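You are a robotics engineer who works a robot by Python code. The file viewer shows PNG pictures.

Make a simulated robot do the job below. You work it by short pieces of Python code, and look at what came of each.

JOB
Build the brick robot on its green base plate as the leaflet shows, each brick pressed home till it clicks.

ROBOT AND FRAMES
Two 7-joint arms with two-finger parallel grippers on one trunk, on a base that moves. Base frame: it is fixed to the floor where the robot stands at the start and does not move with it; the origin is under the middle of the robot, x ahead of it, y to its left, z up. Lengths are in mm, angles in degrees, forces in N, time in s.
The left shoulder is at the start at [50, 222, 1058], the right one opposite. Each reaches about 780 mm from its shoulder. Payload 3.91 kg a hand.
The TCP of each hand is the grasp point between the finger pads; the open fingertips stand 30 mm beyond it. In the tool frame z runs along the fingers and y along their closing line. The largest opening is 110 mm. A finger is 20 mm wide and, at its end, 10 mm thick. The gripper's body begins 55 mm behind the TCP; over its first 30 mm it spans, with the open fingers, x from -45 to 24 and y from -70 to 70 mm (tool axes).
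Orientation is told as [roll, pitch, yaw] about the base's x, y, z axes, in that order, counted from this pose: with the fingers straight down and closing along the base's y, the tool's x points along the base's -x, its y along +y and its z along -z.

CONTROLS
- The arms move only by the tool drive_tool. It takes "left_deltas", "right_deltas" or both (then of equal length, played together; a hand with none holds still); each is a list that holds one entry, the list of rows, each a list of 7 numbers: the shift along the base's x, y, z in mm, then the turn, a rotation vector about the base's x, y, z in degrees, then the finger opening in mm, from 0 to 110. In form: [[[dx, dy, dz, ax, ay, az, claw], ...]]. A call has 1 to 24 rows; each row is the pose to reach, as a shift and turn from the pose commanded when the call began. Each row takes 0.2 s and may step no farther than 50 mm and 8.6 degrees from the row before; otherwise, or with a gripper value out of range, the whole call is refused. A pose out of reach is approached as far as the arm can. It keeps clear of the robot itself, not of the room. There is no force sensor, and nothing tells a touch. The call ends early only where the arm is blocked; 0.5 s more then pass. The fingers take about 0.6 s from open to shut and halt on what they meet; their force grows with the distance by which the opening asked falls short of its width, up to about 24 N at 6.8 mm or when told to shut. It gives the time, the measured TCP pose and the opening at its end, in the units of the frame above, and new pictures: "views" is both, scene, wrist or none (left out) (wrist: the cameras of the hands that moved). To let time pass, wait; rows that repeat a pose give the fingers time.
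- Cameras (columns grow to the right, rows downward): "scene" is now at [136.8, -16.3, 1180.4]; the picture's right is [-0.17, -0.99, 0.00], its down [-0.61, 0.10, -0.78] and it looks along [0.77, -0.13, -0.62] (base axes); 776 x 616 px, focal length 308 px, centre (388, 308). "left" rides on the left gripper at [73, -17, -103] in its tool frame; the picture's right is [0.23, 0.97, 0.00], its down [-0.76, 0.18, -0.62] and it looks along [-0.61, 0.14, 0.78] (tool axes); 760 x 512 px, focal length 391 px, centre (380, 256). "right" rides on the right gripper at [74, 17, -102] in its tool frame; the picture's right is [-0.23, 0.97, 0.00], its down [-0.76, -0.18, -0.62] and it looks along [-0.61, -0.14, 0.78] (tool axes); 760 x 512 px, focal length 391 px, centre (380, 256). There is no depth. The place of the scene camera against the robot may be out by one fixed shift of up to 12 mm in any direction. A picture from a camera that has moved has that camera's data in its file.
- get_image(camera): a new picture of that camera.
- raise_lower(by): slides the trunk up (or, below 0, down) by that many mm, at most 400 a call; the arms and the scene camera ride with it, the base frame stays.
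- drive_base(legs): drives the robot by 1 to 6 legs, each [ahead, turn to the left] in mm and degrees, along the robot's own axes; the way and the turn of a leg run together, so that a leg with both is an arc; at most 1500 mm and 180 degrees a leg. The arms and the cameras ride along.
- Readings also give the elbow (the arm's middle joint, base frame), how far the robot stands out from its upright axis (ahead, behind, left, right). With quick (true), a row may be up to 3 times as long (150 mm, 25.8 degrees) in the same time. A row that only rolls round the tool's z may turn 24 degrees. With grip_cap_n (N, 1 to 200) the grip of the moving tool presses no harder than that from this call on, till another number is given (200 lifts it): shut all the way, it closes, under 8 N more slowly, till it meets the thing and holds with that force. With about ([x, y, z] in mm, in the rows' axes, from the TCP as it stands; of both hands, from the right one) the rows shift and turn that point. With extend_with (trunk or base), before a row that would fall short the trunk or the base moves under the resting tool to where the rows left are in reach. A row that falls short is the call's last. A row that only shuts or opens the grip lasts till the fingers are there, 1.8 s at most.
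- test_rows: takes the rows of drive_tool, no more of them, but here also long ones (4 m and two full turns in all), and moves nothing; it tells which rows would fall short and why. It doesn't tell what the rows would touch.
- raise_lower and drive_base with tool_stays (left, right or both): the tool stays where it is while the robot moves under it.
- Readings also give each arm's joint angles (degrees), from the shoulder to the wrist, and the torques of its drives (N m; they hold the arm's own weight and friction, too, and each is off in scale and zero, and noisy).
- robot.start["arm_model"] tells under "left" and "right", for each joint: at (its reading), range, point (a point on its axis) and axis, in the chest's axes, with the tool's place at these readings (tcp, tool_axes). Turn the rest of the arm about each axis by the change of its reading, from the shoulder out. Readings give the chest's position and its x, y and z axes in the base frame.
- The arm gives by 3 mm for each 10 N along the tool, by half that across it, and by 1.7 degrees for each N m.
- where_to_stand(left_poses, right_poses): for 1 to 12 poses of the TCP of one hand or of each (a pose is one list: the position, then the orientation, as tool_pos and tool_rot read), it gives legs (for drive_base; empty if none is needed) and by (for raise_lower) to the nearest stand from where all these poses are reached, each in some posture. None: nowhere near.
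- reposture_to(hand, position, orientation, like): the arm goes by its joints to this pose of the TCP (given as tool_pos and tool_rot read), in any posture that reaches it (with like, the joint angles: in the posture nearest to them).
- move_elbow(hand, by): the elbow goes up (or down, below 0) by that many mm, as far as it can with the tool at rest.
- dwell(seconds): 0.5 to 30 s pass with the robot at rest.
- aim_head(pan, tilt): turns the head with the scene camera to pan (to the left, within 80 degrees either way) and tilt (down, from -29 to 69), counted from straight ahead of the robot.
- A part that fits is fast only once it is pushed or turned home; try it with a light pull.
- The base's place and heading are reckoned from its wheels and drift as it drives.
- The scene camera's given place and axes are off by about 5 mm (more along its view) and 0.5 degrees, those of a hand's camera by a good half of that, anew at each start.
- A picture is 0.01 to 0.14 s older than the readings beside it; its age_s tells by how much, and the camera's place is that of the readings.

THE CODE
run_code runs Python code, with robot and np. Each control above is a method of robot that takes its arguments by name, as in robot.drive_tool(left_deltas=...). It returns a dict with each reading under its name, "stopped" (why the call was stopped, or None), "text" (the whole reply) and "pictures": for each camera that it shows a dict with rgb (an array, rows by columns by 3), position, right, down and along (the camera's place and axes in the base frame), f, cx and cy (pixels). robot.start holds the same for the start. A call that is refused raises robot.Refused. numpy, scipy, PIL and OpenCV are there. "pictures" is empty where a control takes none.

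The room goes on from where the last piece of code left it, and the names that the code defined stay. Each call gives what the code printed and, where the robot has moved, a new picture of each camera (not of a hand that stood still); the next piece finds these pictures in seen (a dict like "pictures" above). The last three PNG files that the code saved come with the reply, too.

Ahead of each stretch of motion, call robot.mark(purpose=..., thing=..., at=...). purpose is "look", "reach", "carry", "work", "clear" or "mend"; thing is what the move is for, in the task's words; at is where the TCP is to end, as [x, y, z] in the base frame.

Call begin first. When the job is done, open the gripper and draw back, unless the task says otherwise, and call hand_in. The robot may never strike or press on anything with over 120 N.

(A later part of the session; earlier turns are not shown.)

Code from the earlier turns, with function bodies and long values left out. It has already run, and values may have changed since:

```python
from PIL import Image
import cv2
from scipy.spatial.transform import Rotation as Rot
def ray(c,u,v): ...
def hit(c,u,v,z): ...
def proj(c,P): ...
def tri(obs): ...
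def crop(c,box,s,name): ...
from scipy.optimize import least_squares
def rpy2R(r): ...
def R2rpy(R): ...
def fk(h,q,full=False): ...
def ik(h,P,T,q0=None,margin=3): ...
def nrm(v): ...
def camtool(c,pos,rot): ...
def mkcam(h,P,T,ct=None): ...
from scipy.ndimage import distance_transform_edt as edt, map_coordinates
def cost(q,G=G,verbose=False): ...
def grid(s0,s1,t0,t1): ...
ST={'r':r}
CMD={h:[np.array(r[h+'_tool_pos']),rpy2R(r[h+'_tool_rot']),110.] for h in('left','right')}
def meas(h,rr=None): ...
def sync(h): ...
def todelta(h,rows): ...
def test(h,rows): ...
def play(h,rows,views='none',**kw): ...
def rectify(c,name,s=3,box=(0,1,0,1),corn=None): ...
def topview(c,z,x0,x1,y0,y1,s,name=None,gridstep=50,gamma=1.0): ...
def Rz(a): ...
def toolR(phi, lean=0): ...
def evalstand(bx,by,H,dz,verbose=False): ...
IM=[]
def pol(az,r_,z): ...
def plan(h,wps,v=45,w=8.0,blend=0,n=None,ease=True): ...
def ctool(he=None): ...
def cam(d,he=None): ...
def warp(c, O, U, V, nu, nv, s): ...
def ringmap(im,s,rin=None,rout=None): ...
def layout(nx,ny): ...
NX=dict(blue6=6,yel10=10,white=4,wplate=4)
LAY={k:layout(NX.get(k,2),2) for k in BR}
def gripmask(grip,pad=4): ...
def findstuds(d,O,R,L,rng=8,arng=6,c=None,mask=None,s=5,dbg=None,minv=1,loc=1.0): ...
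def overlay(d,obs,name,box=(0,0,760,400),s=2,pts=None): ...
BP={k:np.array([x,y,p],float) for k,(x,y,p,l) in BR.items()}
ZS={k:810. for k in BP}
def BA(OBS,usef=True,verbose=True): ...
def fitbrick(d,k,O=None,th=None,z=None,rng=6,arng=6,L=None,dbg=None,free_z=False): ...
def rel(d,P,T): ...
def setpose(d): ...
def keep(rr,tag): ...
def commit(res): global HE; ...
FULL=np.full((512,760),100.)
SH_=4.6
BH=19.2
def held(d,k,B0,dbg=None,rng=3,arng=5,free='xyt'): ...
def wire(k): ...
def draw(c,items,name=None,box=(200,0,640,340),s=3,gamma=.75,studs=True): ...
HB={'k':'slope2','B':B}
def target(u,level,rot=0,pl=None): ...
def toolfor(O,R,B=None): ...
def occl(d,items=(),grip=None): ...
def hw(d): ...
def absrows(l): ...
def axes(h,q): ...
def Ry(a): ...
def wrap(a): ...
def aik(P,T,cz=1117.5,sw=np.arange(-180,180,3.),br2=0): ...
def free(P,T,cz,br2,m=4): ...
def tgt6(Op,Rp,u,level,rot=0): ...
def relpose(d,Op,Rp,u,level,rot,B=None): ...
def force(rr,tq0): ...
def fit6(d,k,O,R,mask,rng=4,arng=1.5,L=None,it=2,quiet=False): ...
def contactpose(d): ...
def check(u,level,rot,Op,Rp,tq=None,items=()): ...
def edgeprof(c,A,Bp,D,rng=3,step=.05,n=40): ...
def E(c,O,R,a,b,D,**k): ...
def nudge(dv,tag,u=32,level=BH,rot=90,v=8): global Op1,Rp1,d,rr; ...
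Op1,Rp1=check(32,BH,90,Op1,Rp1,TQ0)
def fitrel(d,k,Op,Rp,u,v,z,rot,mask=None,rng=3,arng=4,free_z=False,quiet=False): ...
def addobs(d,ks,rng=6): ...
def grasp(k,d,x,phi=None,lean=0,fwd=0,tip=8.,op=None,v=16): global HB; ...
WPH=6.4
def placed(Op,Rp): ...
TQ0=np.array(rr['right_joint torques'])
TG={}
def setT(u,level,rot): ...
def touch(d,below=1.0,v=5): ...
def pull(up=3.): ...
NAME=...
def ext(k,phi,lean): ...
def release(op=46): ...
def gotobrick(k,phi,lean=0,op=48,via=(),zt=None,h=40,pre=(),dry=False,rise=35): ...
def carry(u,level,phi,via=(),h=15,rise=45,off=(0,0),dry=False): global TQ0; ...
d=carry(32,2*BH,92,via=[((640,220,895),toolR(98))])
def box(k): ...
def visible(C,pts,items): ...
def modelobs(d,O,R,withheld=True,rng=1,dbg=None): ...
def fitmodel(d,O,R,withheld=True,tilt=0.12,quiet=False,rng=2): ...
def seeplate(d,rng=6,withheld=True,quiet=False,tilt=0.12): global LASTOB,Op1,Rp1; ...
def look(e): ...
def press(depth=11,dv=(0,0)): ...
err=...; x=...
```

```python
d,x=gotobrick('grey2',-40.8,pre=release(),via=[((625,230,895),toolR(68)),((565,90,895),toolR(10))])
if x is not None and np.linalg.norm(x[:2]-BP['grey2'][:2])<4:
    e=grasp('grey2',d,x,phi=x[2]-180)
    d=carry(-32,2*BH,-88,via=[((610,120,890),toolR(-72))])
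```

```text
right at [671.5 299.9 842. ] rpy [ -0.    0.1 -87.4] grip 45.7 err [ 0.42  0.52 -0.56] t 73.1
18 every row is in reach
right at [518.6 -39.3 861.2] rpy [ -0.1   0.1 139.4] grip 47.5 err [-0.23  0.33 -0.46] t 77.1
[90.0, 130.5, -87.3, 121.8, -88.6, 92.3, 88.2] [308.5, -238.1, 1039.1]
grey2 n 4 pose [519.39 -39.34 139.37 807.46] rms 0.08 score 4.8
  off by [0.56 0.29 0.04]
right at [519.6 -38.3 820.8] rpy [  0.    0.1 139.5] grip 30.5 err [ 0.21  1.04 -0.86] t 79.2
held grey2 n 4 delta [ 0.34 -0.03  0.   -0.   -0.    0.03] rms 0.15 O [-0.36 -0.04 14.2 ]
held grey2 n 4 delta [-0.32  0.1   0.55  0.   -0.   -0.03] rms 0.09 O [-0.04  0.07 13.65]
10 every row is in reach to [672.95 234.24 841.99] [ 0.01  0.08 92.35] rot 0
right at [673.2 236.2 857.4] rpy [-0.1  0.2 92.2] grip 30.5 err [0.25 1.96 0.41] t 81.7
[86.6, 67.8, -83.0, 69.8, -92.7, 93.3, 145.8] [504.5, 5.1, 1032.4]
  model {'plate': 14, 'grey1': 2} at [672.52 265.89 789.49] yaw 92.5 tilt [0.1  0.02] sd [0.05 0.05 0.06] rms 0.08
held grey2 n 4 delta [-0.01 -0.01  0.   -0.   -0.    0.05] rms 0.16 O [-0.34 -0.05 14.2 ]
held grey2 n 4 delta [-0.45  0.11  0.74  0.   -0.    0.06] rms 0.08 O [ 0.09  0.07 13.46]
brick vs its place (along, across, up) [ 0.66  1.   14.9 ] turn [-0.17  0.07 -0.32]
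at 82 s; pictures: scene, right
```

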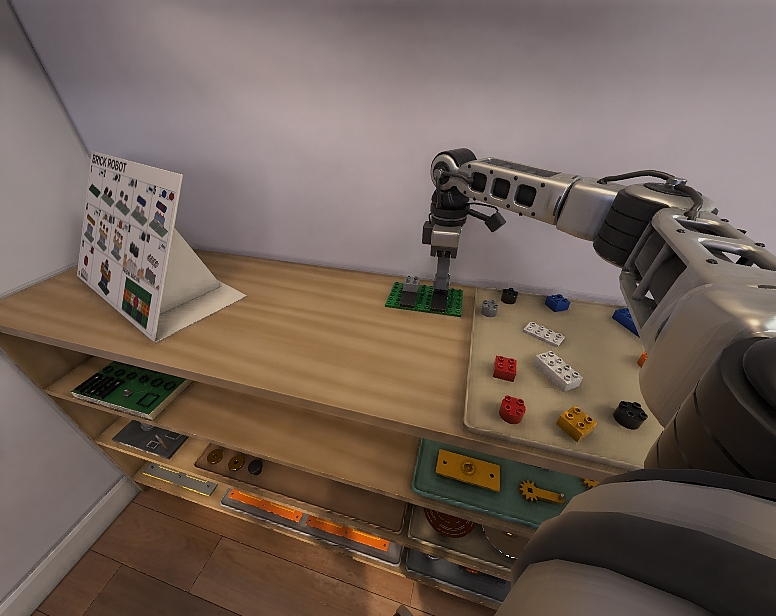

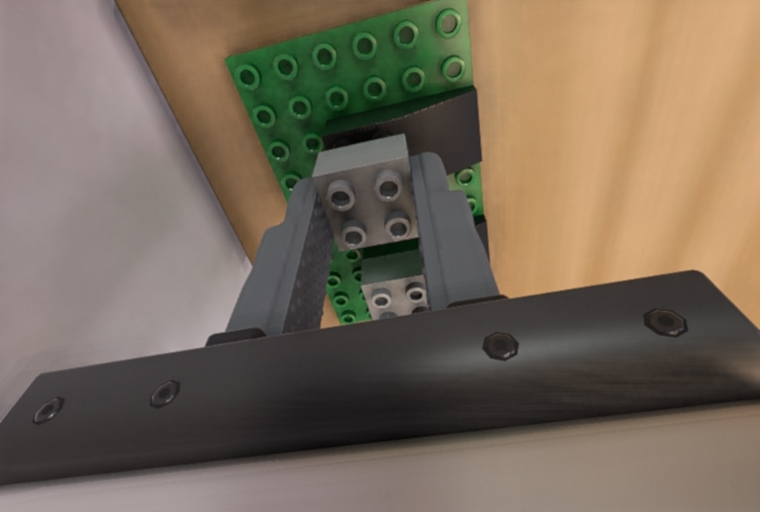

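```python
import io,contextlib
def refineB(ds,w=0.8):
    k=HB['k']; B=HB['B']
    with contextlib.redirect_stdout(io.StringIO()):
        fz=[held(q,k,B,free='z')[0] for q in ds]
        dz=np.mean([(B[1].T@(b[0]-B[0]))[2] for b in fz])*w
        B1=(B[0]+B[1][:,2]*dz,B[1]); fx=[held(q,k,B1)[0] for q in ds]
    O=np.mean([b[0] for b in fx],0); R=Rot.from_matrix(np.array([b[1] for b in fx])).mean().as_matrix()
    print('  in hand',O,'dz',round(dz,2),'turn',Rot.from_matrix(B[1].T@R).as_rotvec(degrees=True)); HB['B']=(O,R)
def seat(d,depth=11,tol=0.7):
    e,err,x=touch(d)
    ev=np.array([x[0]-TG['u'],x[1]]); ev=(ev+err[:2])/2
    if np.linalg.norm(ev)>tol or err[2]>4.9: print('NOT CENTRED',ev); return False
    e,err,x=press(depth,dv=-1.2*ev)
    if abs(err[2])>0.8 or abs(x[0]-TG['u'])>0.9: print('NOT HOME'); return False
    e,err2,x=pull()
    ok=abs(err2[2]-err[2])<0.5 and Op1[2]>790.6; print('FAST' if ok else 'LOOSE?'); return ok
refineB([e,d]); ok=seat(d)
```

```text
in hand [-0.05  0.05 13.68] dz 0.52 turn [-0.   -0.    0.08]
right at [675.  235.3 845.5] rpy [-0.1  0.2 92.4] grip 30.5 err [0.94 1.39 0.72] t 82.6
  model {'plate': 15} at [672.89 267.69 790.07] yaw 92.5 tilt [ 0.1  -0.02] sd [0.07 0.04 0.09] rms 0.1
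brick vs its place (along, across, up) [0.17 0.08 3.51] turn [-0.2   0.1  -0.05]
  rel grey2 n 4 u,v,turn,z [-31.85   0.06   0.15  41.91] rms 0.08
  rel grey2 n 4 u,v,turn,z [-31.98   0.1    0.15  42.14] rms 0.06
  force [ 0.5   0.55 -0.8 ]
right at [675.4 235.5 841.6] rpy [ 0.   0.  92.7] grip 30.5 err [ 1.25  1.78 11.02] t 83.5
  model {'plate': 14} at [673.35 266.72 789.25] yaw 92.46 tilt [0.2 0.1] sd [0.08 0.06 0.11] rms 0.1
brick vs its place (along, across, up) [ 0.1   0.09 -0.1 ] turn [-0.21 -0.12  0.17]
  rel grey2 n 4 u,v,turn,z [-31.87   0.01   0.23  38.3 ] rms 0.11
  rel grey2 n 4 u,v,turn,z [-32.08   0.07   0.23  38.66] rms 0.09
  force [ -0.39   0.71 -18.93]
right at [675.4 234.8 844.3] rpy [ 0.4  0.4 92.8] grip 30.5 err [ 1.25  1.08 -0.28] t 84.2
  model {'plate': 14} at [672.81 266.53 792.25] yaw 92.63 tilt [0.39 0.3 ] sd [0.09 0.07 0.12] rms 0.1
brick vs its place (along, across, up) [ 0.1   0.05 -0.04] turn [-0.12 -0.08  0.2 ]
  rel grey2 n 4 u,v,turn,z [-31.88   0.     0.31  38.36] rms 0.1
  rel grey2 n 4 u,v,turn,z [-32.07   0.05   0.3   38.67] rms 0.08
  force [0.9  0.14 2.07]
FAST
at 84 s; pictures: scene, right
```

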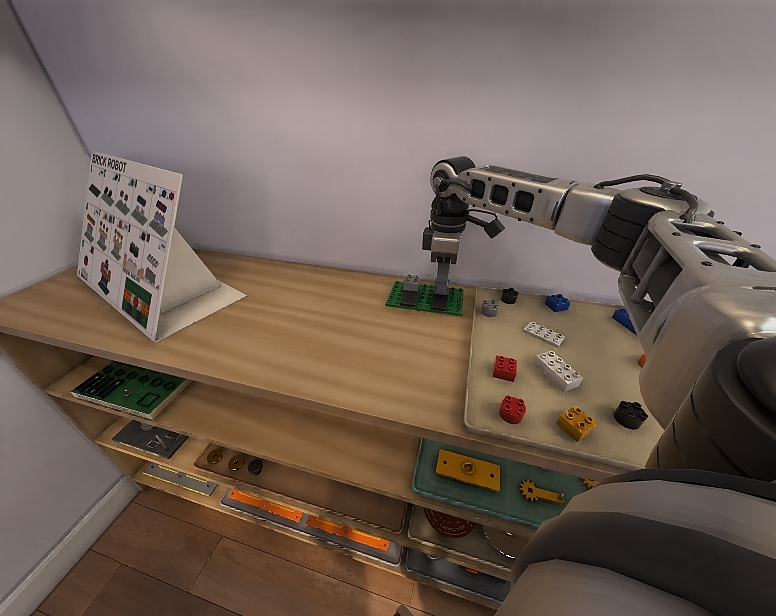

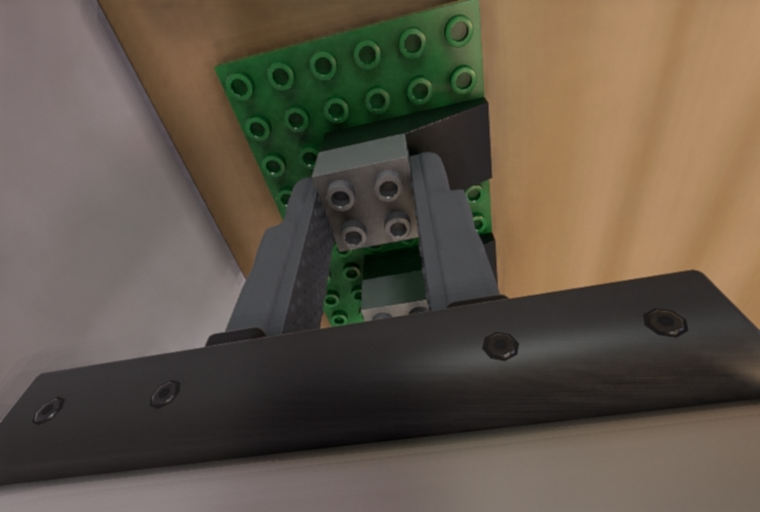

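```python
BP['plate'][:2]=[672.5,266.0]
d,x=gotobrick('blue6',-150,pre=release(),via=[((655,80,895),toolR(-112))])
if x is not None and np.linalg.norm(x[:2]-BP['blue6'][:2])<4:
    e=grasp('blue6',d,x)
    d=carry(0,3*BH,-88,via=[((655,100,915),toolR(-110))])
```

```text
right at [674.5 233.5 842.5] rpy [ 0.3  0.3 92.9] grip 45.6 err [ 0.35 -0.22  0.92] t 84.9
11 every row is in reach
right at [ 671.3 -140.6  862. ] rpy [ 0.   0.  29.8] grip 47.6 err [1.67 0.67 0.34] t 87.7
[87.6, 113.3, -86.3, 72.1, -89.6, 91.8, 165.1] [390.1, -198.1, 1042.3]
blue6 n 12 pose [ 669.27 -141.39  209.95  807.46] rms 0.23 score 4.1
  off by [-0.36 -0.13 -0.16]
right at [ 668.5 -141.5  822.1] rpy [-0.1  0.2 30.1] grip 30.7 err [-0.77 -0.11  0.44] t 89.4
held blue6 n 12 delta [-0.58  0.06 -0.   -0.    0.    0.07] rms 0.15 O [-0.62 -0.04 14.2 ]
held blue6 n 12 delta [ 0.01 -0.01  0.01 -0.    0.   -0.02] rms 0.15 O [-0.62 -0.04 14.19]
12 every row is in reach to [672.47 265.42 861.19] [-0.06  0.17 92.51] rot 180
right at [673.  266.5 877.2] rpy [ 0.2  0.3 92.9] grip 30.7 err [0.53 1.08 1.01] t 92.3
[88.1, 61.8, -80.5, 64.3, -94.3, 96.9, 145.6] [505.8, 34.1, 1034.6]
  model {'plate': 5} at [671.52 265.76 789.5 ] yaw 92.76 tilt [0.01 0.01] sd [0.1  0.12 0.11] rms 0.04
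held blue6 n 12 delta [-0.02 -0.07 -0.    0.   -0.   -0.04] rms 0.09 O [-0.65  0.02 14.2 ]
held blue6 n 12 delta [-0.07 -0.05 -0.09  0.    0.   -0.04] rms 0.08 O [-0.69  0.01 14.28]
brick vs its place (along, across, up) [ 0.15 -0.95 14.89] turn [0.11 0.13 0.06]
at 92 s; pictures: scene, right
```

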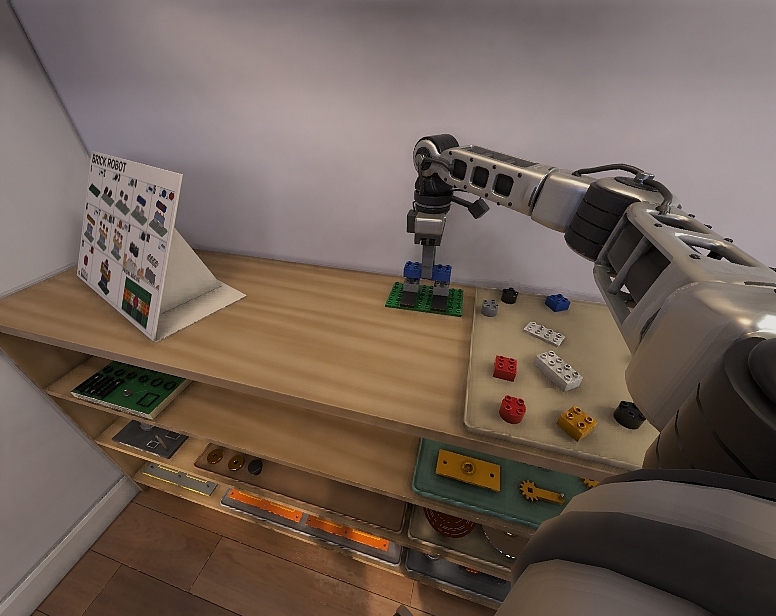

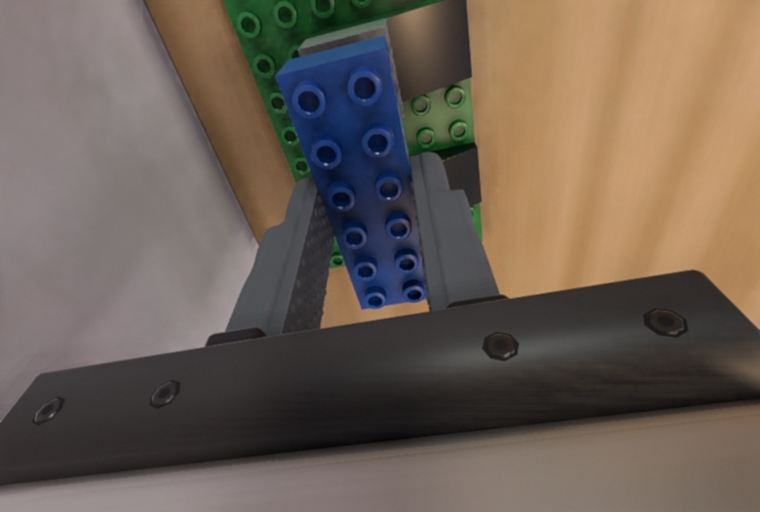

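```python
def showfit(d,name='a.png',box=(180,0,560,330),s=3.5,withheld=True):
    items=[(k,O,R,(255,0,255)) for k,O,R in placed(Op1,Rp1)]+[('plate',Op1,Rp1,(255,255,0))]+([hw(d)+((0,255,255),)] if withheld else [])
    im=draw(cam(d),items,None,box,s,studs=False)
    for o in LASTOB: cv2.drawMarker(im,(int((o[2]-box[0])*s),int((o[3]-box[1])*s)),(255,255,255),0,11,1)
    Image.fromarray(im).save(name)
def modelobs(d,O,R,withheld=True,rng=1,dbg=None):
    c=cam(d); gm=gripmask(d['grip']); items=placed(O,R); allit=items+([hw(d)] if withheld else []); out=[]
    for k,Ok,Rk in [('plate',O,R)]+items:
        L=LAY[k]; W=Ok+L@Rk.T; ok=np.ones(len(L),bool)
        for dv in([0,0,0],[2.6,0,0],[-2.6,0,0],[0,2.6,0],[0,-2.6,0]):
            ok&=visible(c['position'],W+Rk@np.array(dv,float),[i for i in allit if i[0]!=k])
        uv=proj(c,W); ppm=c['f']/((W-c['position'])@c['along'])
        ok&=map_coordinates(gm,[uv[:,1],uv[:,0]],order=1,cval=0)>2.2*ppm
        if not ok.any(): continue
        o,off=findstuds(d,Ok,Rk,L[ok],rng=rng,arng=0.5 if ok.sum()>8 else 0,c=c,mask=np.full((512,760),100.))
        idx=np.where(ok)[0]
        out+=[(k,R.T@(W[idx[q[0]]]-O),q[1],q[2],q[3]) for q in o]
    return out
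def box(k):
    if k=='plate': return np.array([-80,-48,-10.6]),np.array([80,48,-4.6])
    a=NX.get(k,2)*8; h=WPH if k=='wplate' else BH
    return np.array([-a,-16,-SH_-h]),np.array([a,16,-3.0])
_visible=visible
def visible(C,pts,items):
    ok=_visible(C,pts,items)
    for k,O,R in items:
        if k.startswith('slope'):
            for x0,x1,top in((16,27,-4.6),(27,38,-8.5),(38,48,-12.5)):
                lo,hi=np.array([x0,-16,-23.8]),np.array([x1,16,top]); c=R.T@(C-O); dd=(pts-O)@R-c; dd[abs(dd)<1e-9]=1e-9
                t1=(lo-c)/dd; t2=(hi-c)/dd; tn=np.minimum(t1,t2).max(1); tf=np.maximum(t1,t2).min(1); ok&=~((tn<tf)&(tn<1)&(tf>0))
    return ok
seeplate(d); relpose(d,Op1,Rp1,TG['u'],TG['level'],TG['rot']); held(d,'blue6',HB['B'],free='zp'); showfit(d)
```

```text
model {'plate': 7} at [671.57 265.79 789.45] yaw 92.73 tilt [0.03 0.01] sd [0.09 0.11 0.11] rms 0.08
brick vs its place (along, across, up) [ 0.12 -0.87 14.94] turn [0.09 0.13 0.08]
held blue6 n 12 delta [-0.14 -0.03 -0.24  0.    0.17 -0.01] rms 0.07 O [-0.77 -0.02 14.44]
at 92 s; pictures: a.png
```

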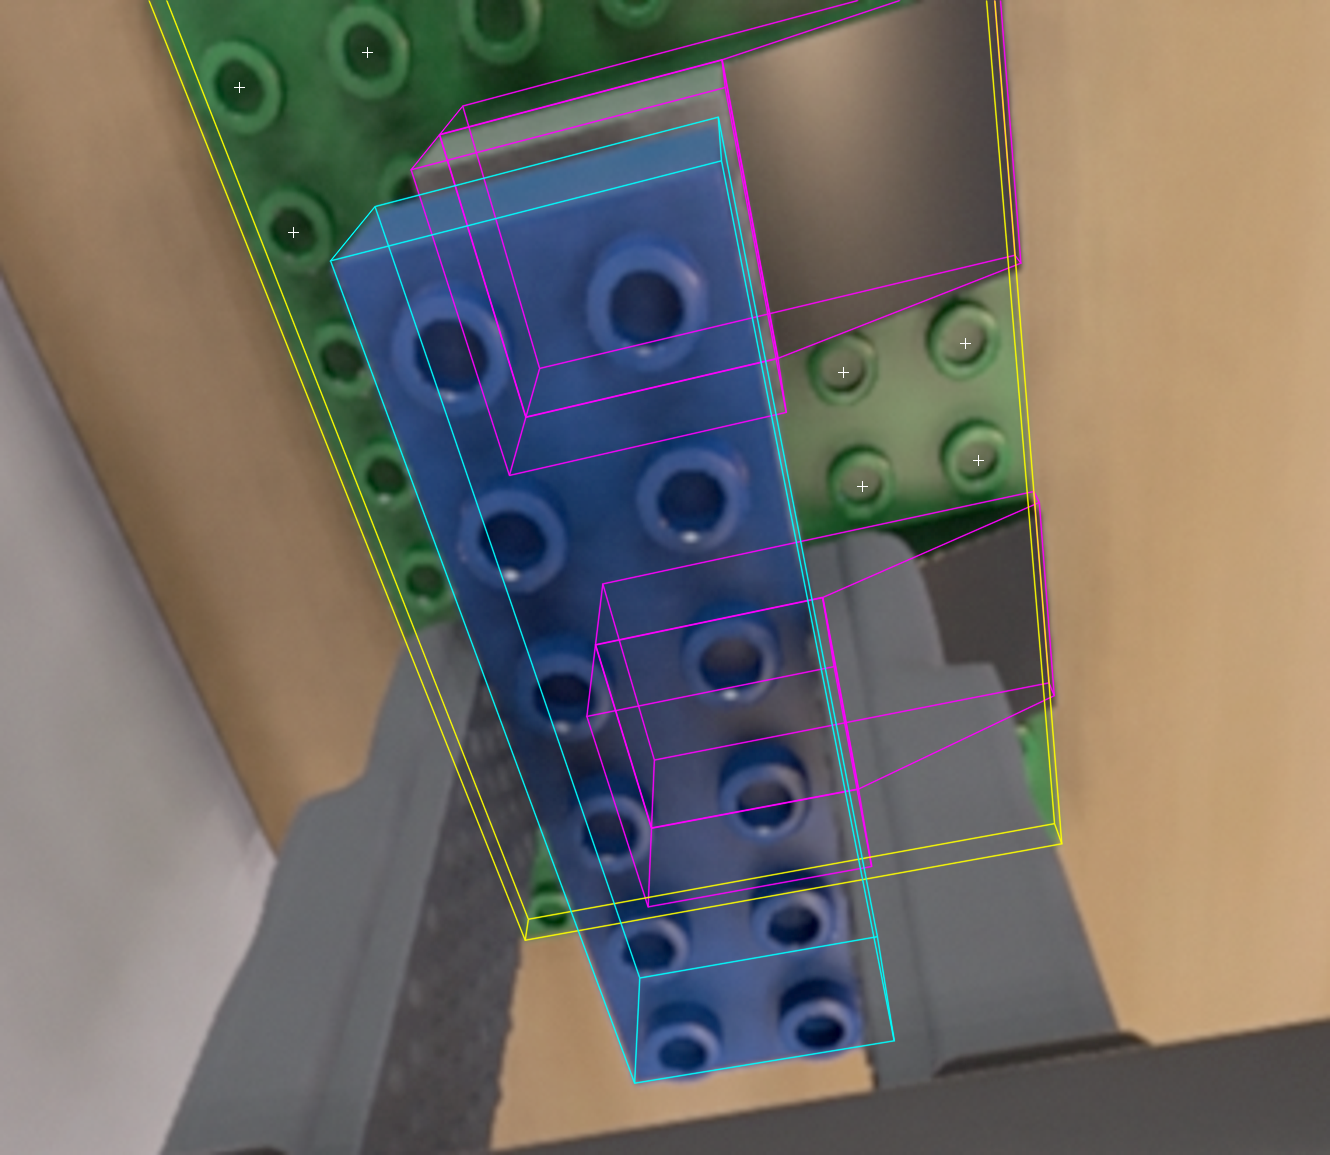

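```python
refineB([e,d]); ok=seat(d,depth=13)
```

```text
in hand [-0.64 -0.02 14.23] dz -0.03 turn [-0.    0.   -0.02]
right at [672.8 266.  865.1] rpy [ 0.2  0.3 92.8] grip 30.7 err [1.2  0.8  0.62] t 93.2
  model {'plate': 9} at [671.78 266.44 789.35] yaw 92.66 tilt [0.15 0.09] sd [0.08 0.12 0.11] rms 0.09
brick vs its place (along, across, up) [-0.19  0.08  3.73] turn [-0.06 -0.02  0.02]
  rel blue6 n 12 u,v,turn,z [ -0.16   0.11 180.02  61.33] rms 0.11
  rel blue6 n 12 u,v,turn,z [ -0.13   0.1  180.02  61.27] rms 0.11
  force [ 1.04  0.27 -1.51]
right at [672.1 265.2 862.9] rpy [-0.6 -0.2 92.7] grip 30.7 err [ 0.39 -0.22 14.62] t 94.1
  model {'plate': 9} at [671.46 266.52 790.76] yaw 92.68 tilt [0.15 0.06] sd [0.09 0.18 0.12] rms 0.11
brick vs its place (along, across, up) [-0.13  0.24  0.13] turn [-0.57 -0.36 -0.02]
  rel blue6 n 12 u,v,turn,z [ -0.03   0.25 179.99  57.73] rms 0.13
  rel blue6 n 12 u,v,turn,z [ -0.05   0.26 179.99  57.78] rms 0.13
  force [ -0.69   3.16 -24.09]
right at [671.9 266.6 864.3] rpy [-0.1  0.2 92.8] grip 30.7 err [0.19 1.18 0.02] t 95.0
  model {'plate': 9} at [671.98 266.88 791.89] yaw 92.65 tilt [0.44 0.69] sd [0.09 0.2  0.12] rms 0.08
brick vs its place (along, across, up) [-0.45  0.3   0.2 ] turn [-0.53 -0.65  0.01]
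  rel blue6 n 12 u,v,turn,z [ -0.36   0.31 179.98  57.8 ] rms 0.24
  rel blue6 n 12 u,v,turn,z [ -0.5    0.35 179.96  58.1 ] rms 0.19
  force [ 0.35 -0.01  1.62]
FAST
at 95 s; pictures: scene, right
```

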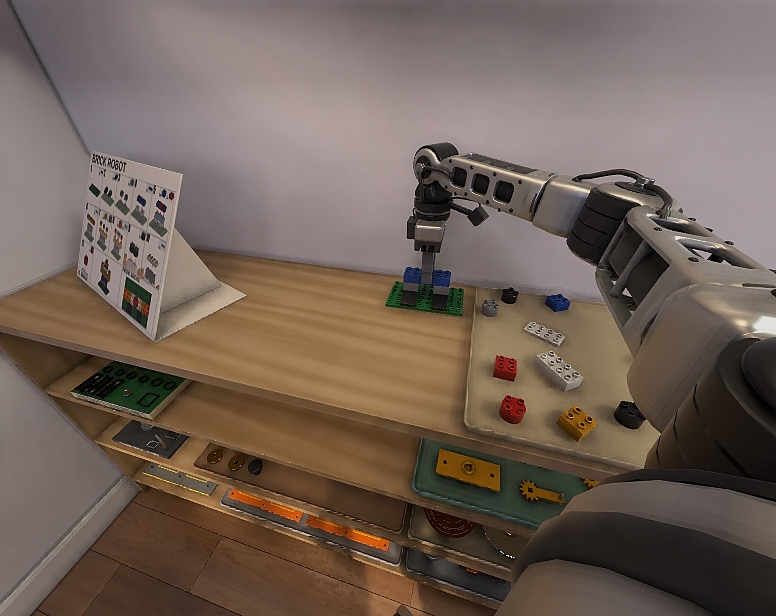

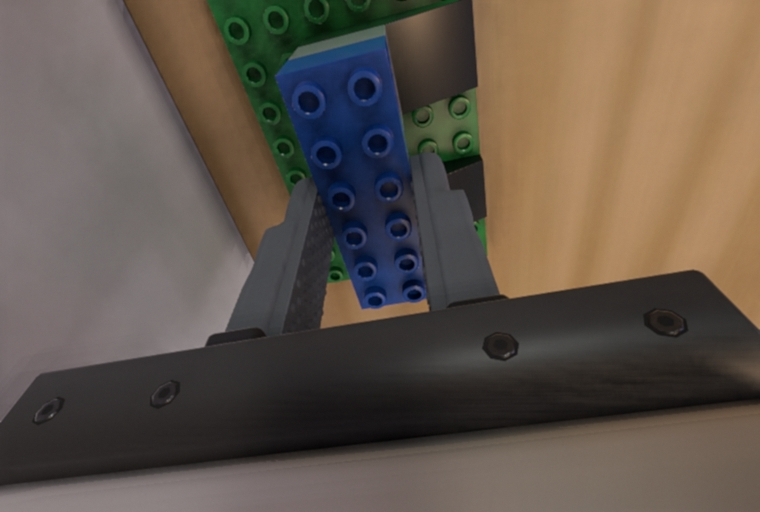

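```python
BP['plate'][:2]=[671.3,266.0]
d,x=gotobrick('blue2',-99.3,pre=release(),via=[((645,60,915),toolR(-93))])
if x is not None and np.linalg.norm(x[:2]-BP['blue2'][:2])<4:
    e=grasp('blue2',d,x,phi=x[2]-180)
    d=carry(-32,4*BH,-88,via=[((645,60,925),toolR(-93))])
```

```text
right at [672.6 266.7 862.3] rpy [-0.1  0.2 92.8] grip 45.8 err [0.89 1.28 1.02] t 95.6
14 every row is in reach
right at [ 684.2 -228.3  861.7] rpy [ 0.3  0.  81.1] grip 47.5 err [0.3  1.02 0.04] t 98.9
[87.5, 110.4, -85.4, 49.8, -90.8, 92.4, 94.6] [401.4, -186.4, 1041.1]
blue2 n 4 pose [ 683.6  -229.83   80.71  807.46] rms 0.08 score 3.9
  off by [-0.3  -0.51 -0.15]
right at [ 683.8 -228.4  820.6] rpy [ 0.  -0.1 80.6] grip 30.5 err [ 0.2   1.43 -1.06] t 100.8
held blue2 n 4 delta [ 0.18  0.   -0.    0.    0.    0.01] rms 0.14 O [-0.16  0.04 14.2 ]
held blue2 n 4 delta [ 0.07 -0.02 -0.14  0.   -0.    0.06] rms 0.13 O [-0.23  0.01 14.34]
13 every row is in reach to [672.84 233.86 880.39] [-0.13 -0.08 92.55] rot 0
right at [672.4 234.3 896. ] rpy [ 0.1  0.1 92.7] grip 30.5 err [-0.44  0.44  0.61] t 103.8
[89.0, 67.3, -78.6, 69.1, -94.1, 99.7, 145.0] [502.8, 6.1, 1038.4]
  model {'plate': 18, 'blue6': 4} at [671.4  265.9  789.77] yaw 92.76 tilt [ 0.03 -0.01] sd [0.05 0.04 0.04] rms 0.39
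held blue2 n 4 delta [ 0.06 -0.04  0.    0.   -0.    0.11] rms 0.08 O [-0.22 -0.   14.2 ]
held blue2 n 4 delta [-0.02 -0.02  0.13  0.   -0.    0.11] rms 0.08 O [-0.14  0.02 14.07]
brick vs its place (along, across, up) [ 0.09  0.2  14.63] turn [0.12 0.17 0.15]
at 104 s; pictures: scene, right
```

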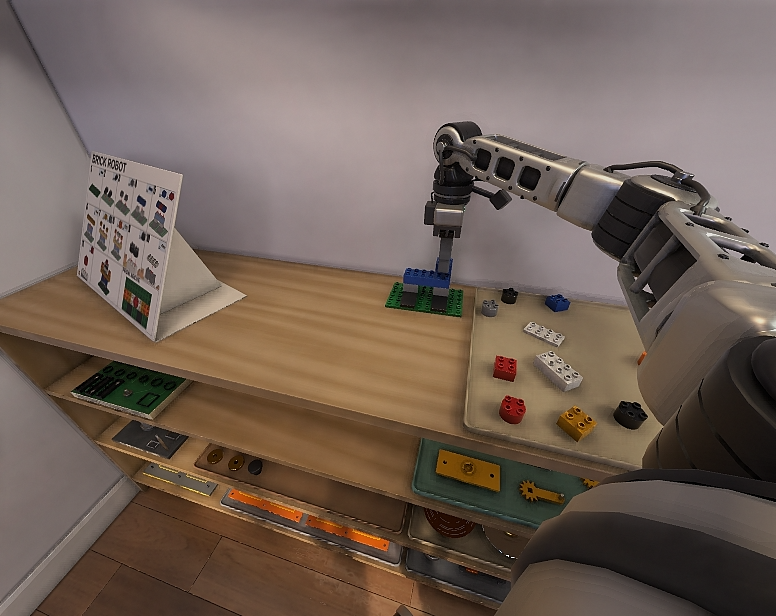

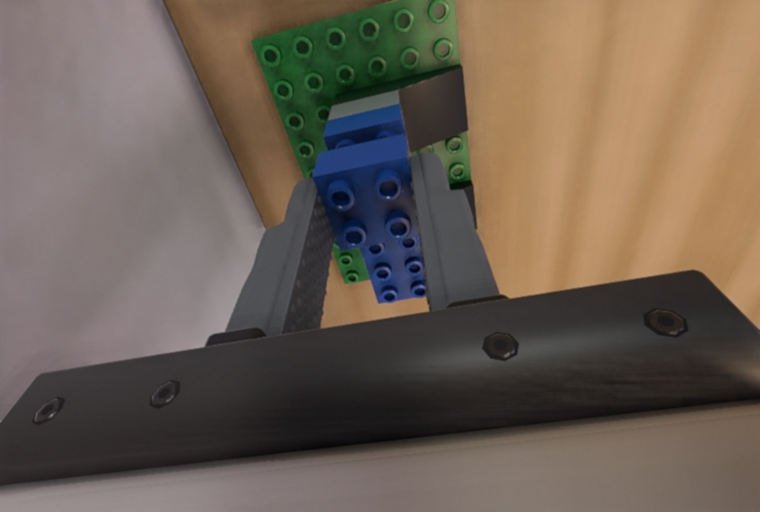

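```python
import collections
def fitmodel(d,O,R,withheld=True,tilt=0.12,quiet=False,rng=2):
    c=cam(d)
    for it in range(2):
        ob=modelobs(d,O,R,withheld,rng=rng if it==0 else 1); drop=[]
        for j in range(3):
            X=np.array([o[1] for o in ob]); uv=np.array([o[2:4] for o in ob])
            w=np.array([0.5 if (o[0].startswith('slope') or o[0].startswith('black')) else 1 for o in ob])[:,None]
            def mk(x): return O+x[:3],Rot.from_rotvec(x[3:],degrees=True).as_matrix()@R
            def f(x):
                O1,R1=mk(x); return np.r_[((proj(c,O1+X@R1.T)-uv)*w).ravel()/0.1,np.degrees(R1[:2,2])/tilt]
            s=least_squares(f,np.zeros(6),loss='soft_l1',f_scale=1.5); O,R=mk(s.x)
            r_=np.linalg.norm(s.fun[:-2].reshape(-1,2),axis=1)*.1; bad=r_>0.6
            if not bad.any() or (~bad).sum()<4: break
            drop+=[(o[0],round(float(q),1)) for o,b,q in zip(ob,bad,r_) if b]; ob=[o for o,b in zip(ob,bad) if not b]
    if not quiet:
        cov=np.linalg.inv(s.jac.T@s.jac)
        print('  model',dict(collections.Counter(o[0] for o in ob)),'at',O,'yaw',round(np.degrees(np.arctan2(R[1,0],R[0,0])),2),'tilt',np.degrees(R[:2,2]),'rms',round(float(np.sqrt(np.mean(s.fun[:-2]**2))*.1),2),'dropped',drop)
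    return O,R,ob
seeplate(d); relpose(d,Op1,Rp1,TG['u'],TG['level'],TG['rot']); fitrel(d,'blue6',Op1,Rp1,0,0,3*BH,0,mask=occl(d,[hw(d)]))
refineB([e,d]); ok=seat(d)
```

```text
model {'plate': 17, 'blue6': 4} at [671.4  265.9  789.79] yaw 92.75 tilt [ 0.04 -0.  ] rms 0.13 dropped [('plate', 2.4)]
brick vs its place (along, across, up) [ 0.08  0.21 14.61] turn [0.11 0.16 0.16]
  rel blue6 n 2 u,v,turn,z [-0.01 -0.02  0.03 57.6 ] rms 0.05
  in hand [-0.18  0.02 14.2 ] dz -0.0 turn [ 0.   -0.    0.08]
right at [672.5 234.3 884.2] rpy [-0.3 -0.1 92.4] grip 30.5 err [-0.5   0.57  0.21] t 104.7
  model {'plate': 17, 'blue6': 4} at [671.53 266.49 789.52] yaw 92.68 tilt [0.08 0.08] rms 0.1 dropped []
brick vs its place (along, across, up) [-0.15  0.1   3.5 ] turn [-0.23 -0.09 -0.  ]
  rel blue2 n 4 u,v,turn,z [-32.12   0.09  -0.    80.3 ] rms 0.09
  rel blue2 n 4 u,v,turn,z [-32.19   0.11  -0.    80.42] rms 0.08
  force [ 0.18 -0.67 -1.55]
right at [672.  233.9 880.4] rpy [-0.5 -0.2 92.5] grip 30.5 err [-1.11  0.   10.61] t 105.6
  model {'plate': 18, 'blue6': 4} at [671.07 266.41 789.42] yaw 92.69 tilt [0.08 0.05] rms 0.11 dropped []
brick vs its place (along, across, up) [-0.09  0.14 -0.18] turn [-0.41 -0.18  0.02]
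  rel blue2 n 4 u,v,turn,z [-32.04   0.1    0.12  76.62] rms 0.08
  rel blue2 n 4 u,v,turn,z [-32.15   0.13   0.12  76.81] rms 0.07
  force [  1.37   3.19 -20.55]
right at [673.2 235.4 882.5] rpy [-0.2  0.1 92.5] grip 30.5 err [ 0.09  1.5  -1.29] t 106.4
  model {'plate': 17, 'blue6': 4} at [671.   267.73 792.31] yaw 92.69 tilt [0.29 0.31] rms 0.1 dropped []
brick vs its place (along, across, up) [-0.09  0.15 -0.14] turn [-0.41 -0.17  0.03]
  rel blue2 n 4 u,v,turn,z [-32.04   0.1    0.12  76.66] rms 0.08
  rel blue2 n 4 u,v,turn,z [-32.15   0.14   0.12  76.85] rms 0.07
  force [1.6  0.44 1.88]
FAST
at 106 s; pictures: scene, right
```

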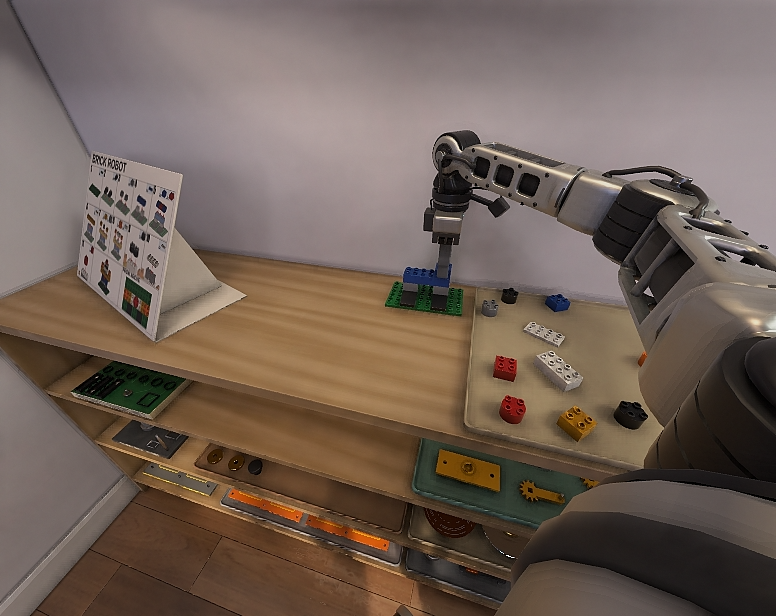

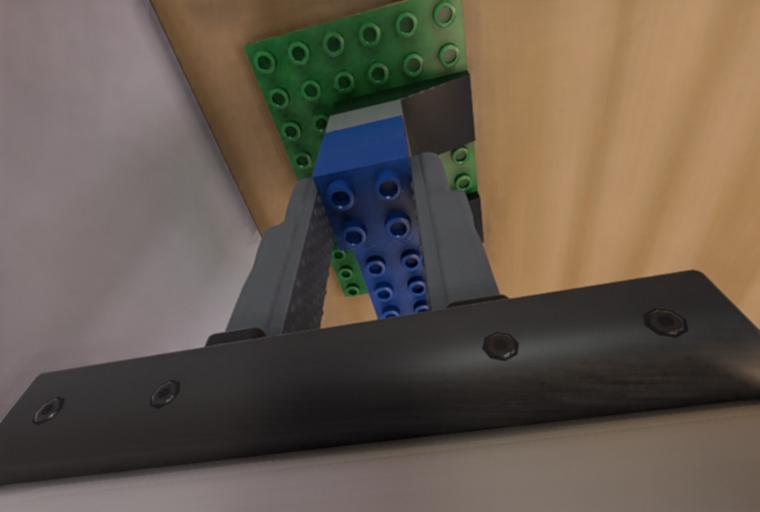

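```python
BP['plate'][:2]=[671.0,266.3]
d,x=gotobrick('red',-3.3,pre=release(),via=[((610,190,915),toolR(-58))],rise=30)
if x is not None and np.linalg.norm(x[:2]-BP['red'][:2])<4:
    e=grasp('red',d,x,phi=x[2]-90)
    d=carry(0,4*BH,92,via=[((590,215,930),toolR(62)),((645,262,932),toolR(85))],off=(4,0))
```

```text
right at [673.3 235.9 880.7] rpy [-0.3  0.1 92.5] grip 45.6 err [ 0.19  2.   -0.09] t 107.0
12 every row is in reach
right at [491.4 106.2 861.4] rpy [  0.    0.1 176.9] grip 47.7 err [ 0.06  1.14 -0.26] t 109.9
[84.1, 106.5, -81.6, 128.7, -87.1, 91.0, 81.8] [412.6, -172.1, 1048.2]
red n 4 pose [491.63 105.09  86.89 807.46] rms 0.12 score 4.4
  off by [0.29 0.03 0.05]
right at [491.6 105.3 821.5] rpy [  0.    0.1 176.7] grip 30.6 err [-0.03  0.21 -0.16] t 111.5
held red n 4 delta [ 0.04  0.39 -0.   -0.    0.   -0.07] rms 0.14 O [-0.41 -0.04 14.2 ]
held red n 4 delta [ 0.09  0.31 -0.53 -0.    0.   -0.03] rms 0.1 O [-0.72 -0.13 14.73]
14 every row is in reach to [671.02 266.7  880.39] [ -0.02   0.06 -87.4 ] rot 90
right at [670.  271.5 894.9] rpy [  0.1   0.  -87.4] grip 30.6 err [-0.83  0.81 -0.49] t 114.9
[89.2, 60.9, -78.6, 63.9, -95.2, 99.4, -33.8] [507.6, 41.3, 1042.1]
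  model {'plate': 13, 'blue6': 4, 'blue2': 4} at [670.88 265.39 790.72] yaw 92.72 tilt [ 0.   -0.06] rms 0.1 dropped []
held red n 4 delta [ 0.11  0.1   0.    0.    0.   -0.01] rms 0.08 O [-0.51 -0.15 14.2 ]
held red n 4 delta [ 0.1   0.06  0.06  0.    0.   -0.01] rms 0.08 O [-0.47 -0.14 14.14]
brick vs its place (along, across, up) [ 5.   -0.19 13.67] turn [-0.11  0.07  0.02]
at 115 s; pictures: scene, right
```

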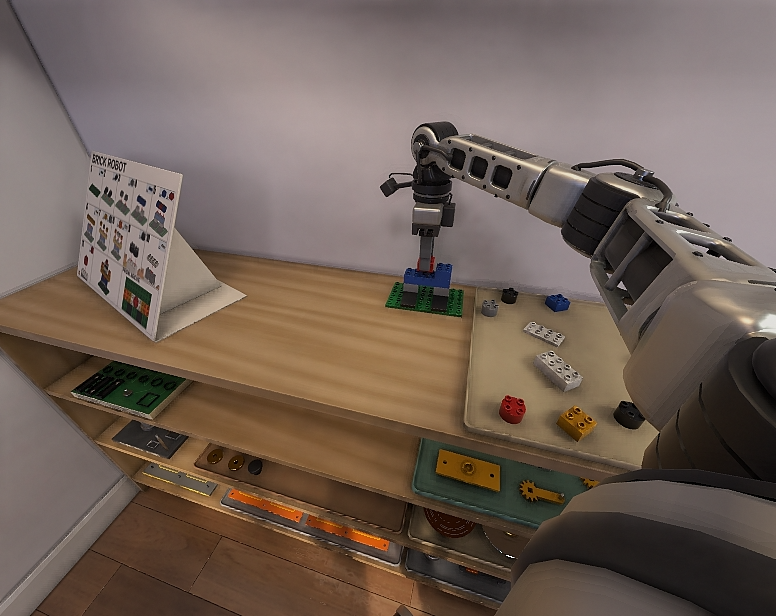

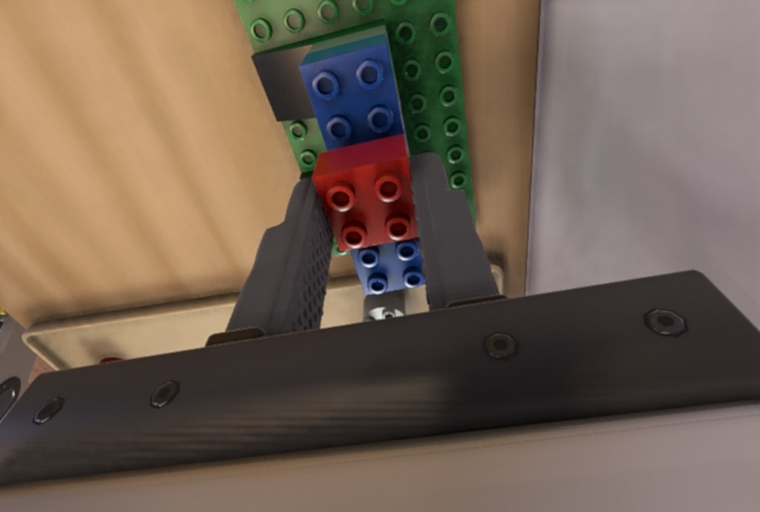

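```python
refineB([d]); ok=seat(d)
```

```text
in hand [-0.47 -0.14 14.15] dz 0.05 turn [ 0.    0.   -0.11]
right at [670.9 266.2 885.1] rpy [  0.1   0.  -87.4] grip 30.6 err [-0.1   0.44  0.23] t 115.8
  model {'plate': 13, 'blue6': 4, 'blue2': 4} at [670.99 265.7  789.71] yaw 92.74 tilt [ 0.01 -0.08] rms 0.13 dropped []
brick vs its place (along, across, up) [0.28 0.43 4.49] turn [ 0.    0.07 -0.11]
  rel red n 4 u,v,turn,z [ 0.28  0.42 89.89 81.29] rms 0.06
  rel red n 4 u,v,turn,z [ 0.31  0.41 89.88 81.34] rms 0.06
  force [ 1.17  0.4  -2.69]
right at [672.3 267.9 880.7] rpy [  0.3   0.5 -87.1] grip 30.9 err [ 0.77  2.45 10.03] t 117.1
  model {'plate': 13, 'blue6': 4, 'blue2': 4} at [671.36 266.79 790.01] yaw 92.73 tilt [ 0.06 -0.06] rms 0.1 dropped []
brick vs its place (along, across, up) [-0.04  0.05 -0.31] turn [-0.24 -0.33  0.18]
  rel red n 4 u,v,turn,z [-0.1   0.05 90.03 76.49] rms 0.25
  rel red n 4 u,v,turn,z [ 0.41 -0.08 90.03 77.37] rms 0.18
  force [  1.3    1.97 -20.02]
right at [671.6 266.3 884.9] rpy [ -0.1   0.1 -87. ] grip 30.4 err [0.07 0.85 0.23] t 117.8
  model {'plate': 12, 'blue6': 4, 'blue2': 4} at [670.94 264.6  794.64] yaw 92.74 tilt [0.3  0.61] rms 0.13 dropped []
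brick vs its place (along, across, up) [-0.21  0.05 -0.89] turn [-0.17 -0.62  0.23]
  rel red n 4 u,v,turn,z [-0.6   0.16 90.1  75.91] rms 0.18
  rel red n 4 u,v,turn,z [-0.13  0.03 90.11 76.73] rms 0.08
  force [ 0.08 -0.41 -0.76]
LOOSE?
at 118 s; pictures: scene, right
```

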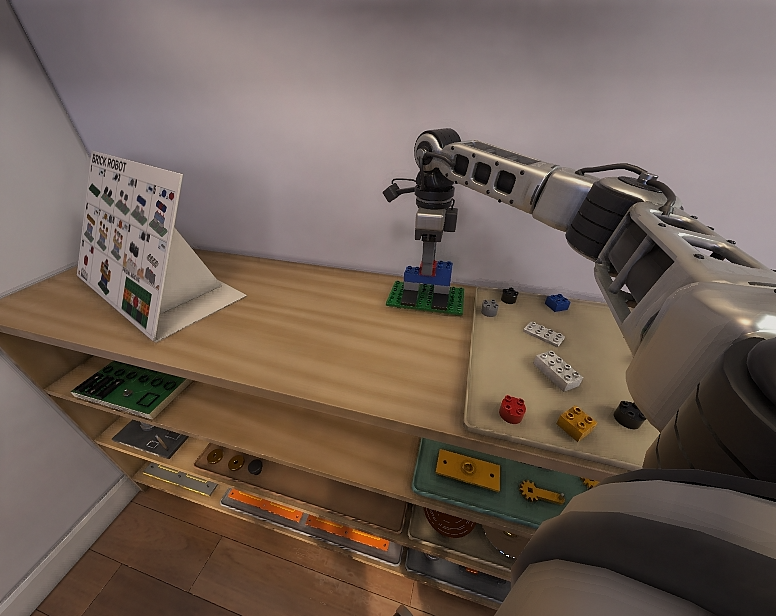

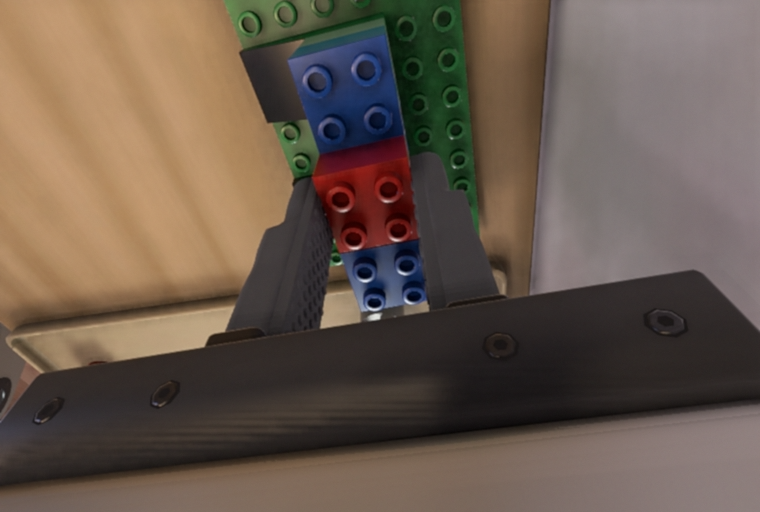

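```python
TG['up']=Op1[2]-789.9; print(TG['up'])
for tag in('w1','w2','h_grey1','hov_slope1'):
    q=[e_ for e_ in IM if e_['tag']==tag][0]; c=cam(q); y0,y1={'w1':(25,60),'w2':(20,40),'h_grey1':(115,135),'hov_slope1':(120,140)}[tag]
    print(tag,c['position'],[(745+a,b) for a,b in edgeprof(c,np.array([745,y0,790.]),np.array([745,y1,790.]),np.array([1,0,0.]),rng=16,step=.2)])
a=topview(cam(IM[1]),790,670,770,-60,60,6,gridstep=10); q=[e_ for e_ in IM if e_['tag']=='h_grey1'][0]; b=topview(cam(q),790,670,770,50,170,6,gridstep=10)
Image.fromarray(np.hstack([b,a])).save('a.png')
```

```text
4.7440996908189845
w1 [ 451.26  243.47 1098.25] [(732.6, 6), (739.0, 16), (742.4, 29), (749.0, 10), (753.6, 8)]
w2 [ 523.18   36.9  1027.91] [(733.4, 12), (738.2, 25), (738.6, 18), (739.2, 22), (740.0, 13), (741.0, 35), (742.0, 60), (742.4, 55), (755.4, 14), (755.8, 13), (756.2, 13), (756.8, 13), (757.4, 14), (758.0, 14)]
h_grey1 [582.2  177.63 959.45] [(738.2, 29), (741.8, 54), (748.2, 29), (752.2, 14)]
hov_slope1 [593.6  250.35 935.6 ] [(737.8, 27), (741.0, 46), (743.2, 11), (745.0, 34), (753.2, 32), (755.0, 12)]
at 118 s; pictures: a.png
```

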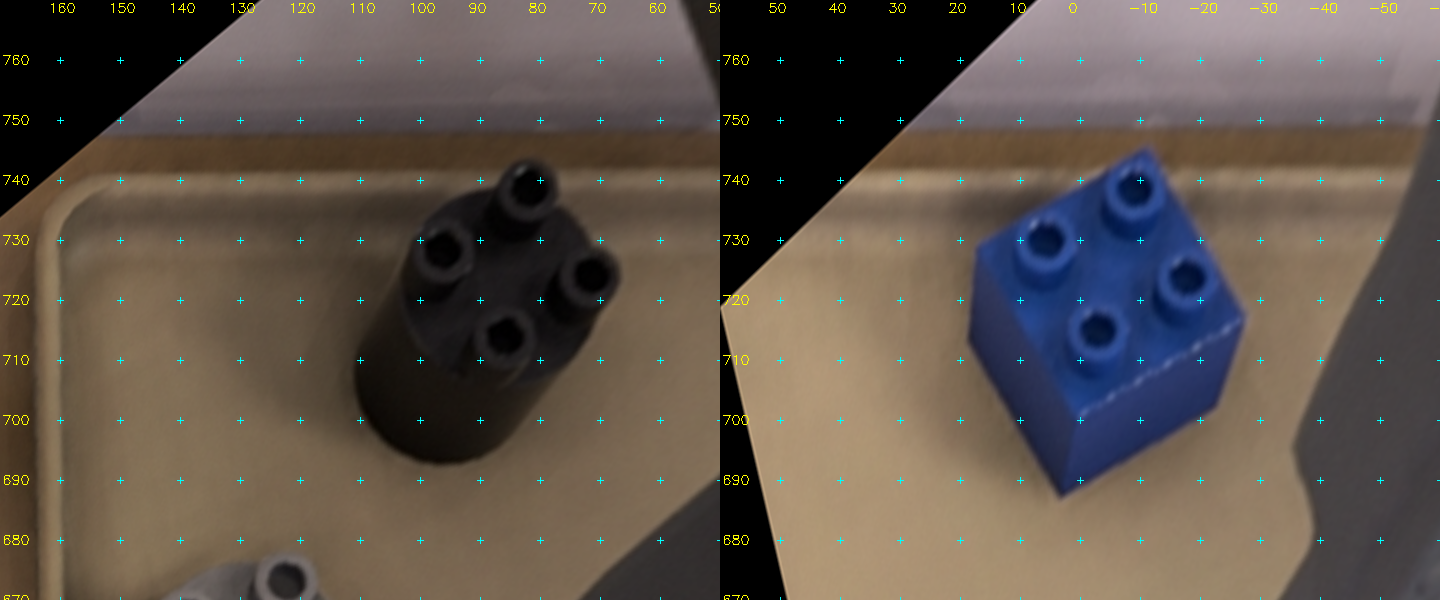

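```python
BP['plate'][:2]=[670.8,265.8]; print(BP['blue1'])
d,x=gotobrick('blue1',120.3,lean=30,op=41,pre=release(),via=[((668,130,925),toolR(108,16))],rise=32,h=42)
```

```text
[712.68  -2.64 120.39]
right at [672.4 266.  880.3] rpy [ -0.1   0.2 -87. ] grip 45.9 err [0.87 0.55 0.38] t 118.6
8 every row is in reach
right at [704.7   9.8 860.3] rpy [  0.  -30.  -59.6] grip 40.8 err [-0.41 -0.51  0.66] t 120.8
[83.3, 92.9, -86.1, 87.4, -117.6, 97.6, -70.9] [456.4, -117.0, 1038.7]
blue1 n 4 pose [712.95  -2.64 120.11 807.46] rms 0.1 score 4.6
  off by [ 0.26  0.   -0.28]
at 121 s; pictures: scene, right
```

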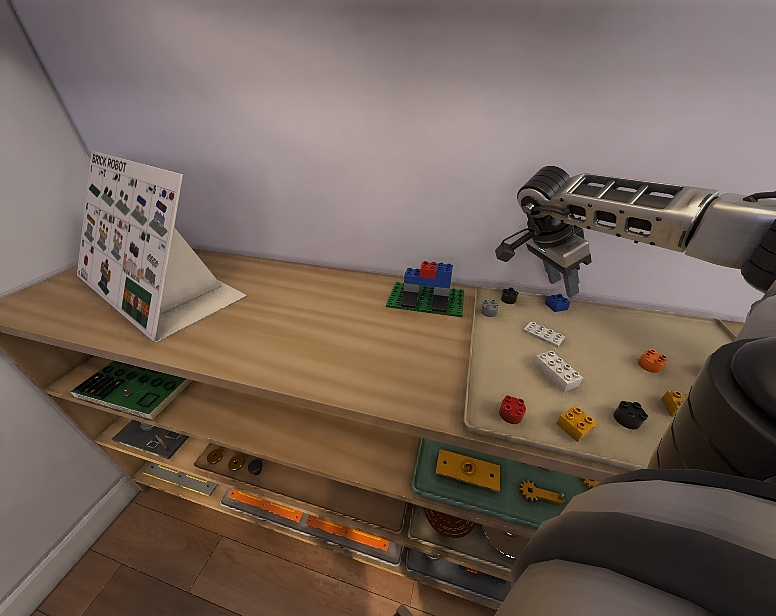

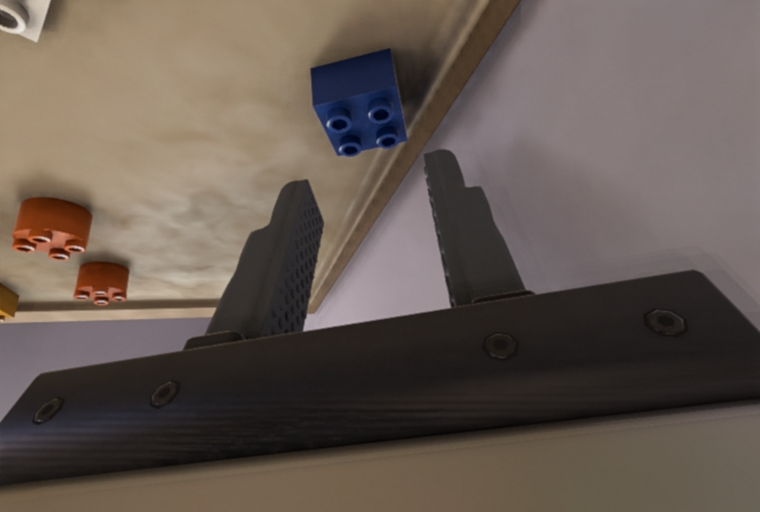

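```python
e=grasp('blue1',d,x,lean=30,tip=11)
d=carry(32,4*BH,92,via=[((668,150,935),toolR(104,30)),((668,262,938),toolR(95,30))],off=(4,0),h=16)
showfit(d,box=(200,0,560,330))
```

```text
right at [704.7  11.1 821.7] rpy [ -0.  -30.  -59.9] grip 30.5 err [-0.72  0.76  1.06] t 122.5
held blue1 n 4 delta [ 0.87 -0.1  -0.    0.   -0.    0.29] rms 0.33 O [-5.65  0.1  18.48]
held blue1 n 4 delta [-2.27  0.37 -1.24  0.   -0.   -0.2 ] rms 0.12 O [-7.   -0.25 20.69]
10 every row is in reach to [668.58 311.88 879.37] [ -0.03 -29.99 -87.54] rot 0
right at [667.5 315.8 894.5] rpy [ -0.2 -29.9 -87.1] grip 30.5 err [-0.89 -0.08 -0.87] t 125.2
[94.8, 23.7, -112.9, 13.8, -91.3, 109.2, -51.1] [447.9, 218.8, 1056.0]
  model {'plate': 17, 'blue2': 3, 'red': 2} at [672.04 264.83 790.57] yaw 92.75 tilt [-0.02 -0.09] rms 0.16 dropped []
held blue1 n 4 delta [ 0.03 -0.08 -0.    0.   -0.    0.09] rms 0.13 O [-5.62  0.18 18.46]
held blue1 n 4 delta [-0.63  0.03 -0.36  0.   -0.    0.07] rms 0.09 O [-6.02  0.08 19.11]
brick vs its place (along, across, up) [ 5.2   1.08 14.74] turn [ 0.08 -0.    0.25]
at 125 s; pictures: scene, right, a.png
```

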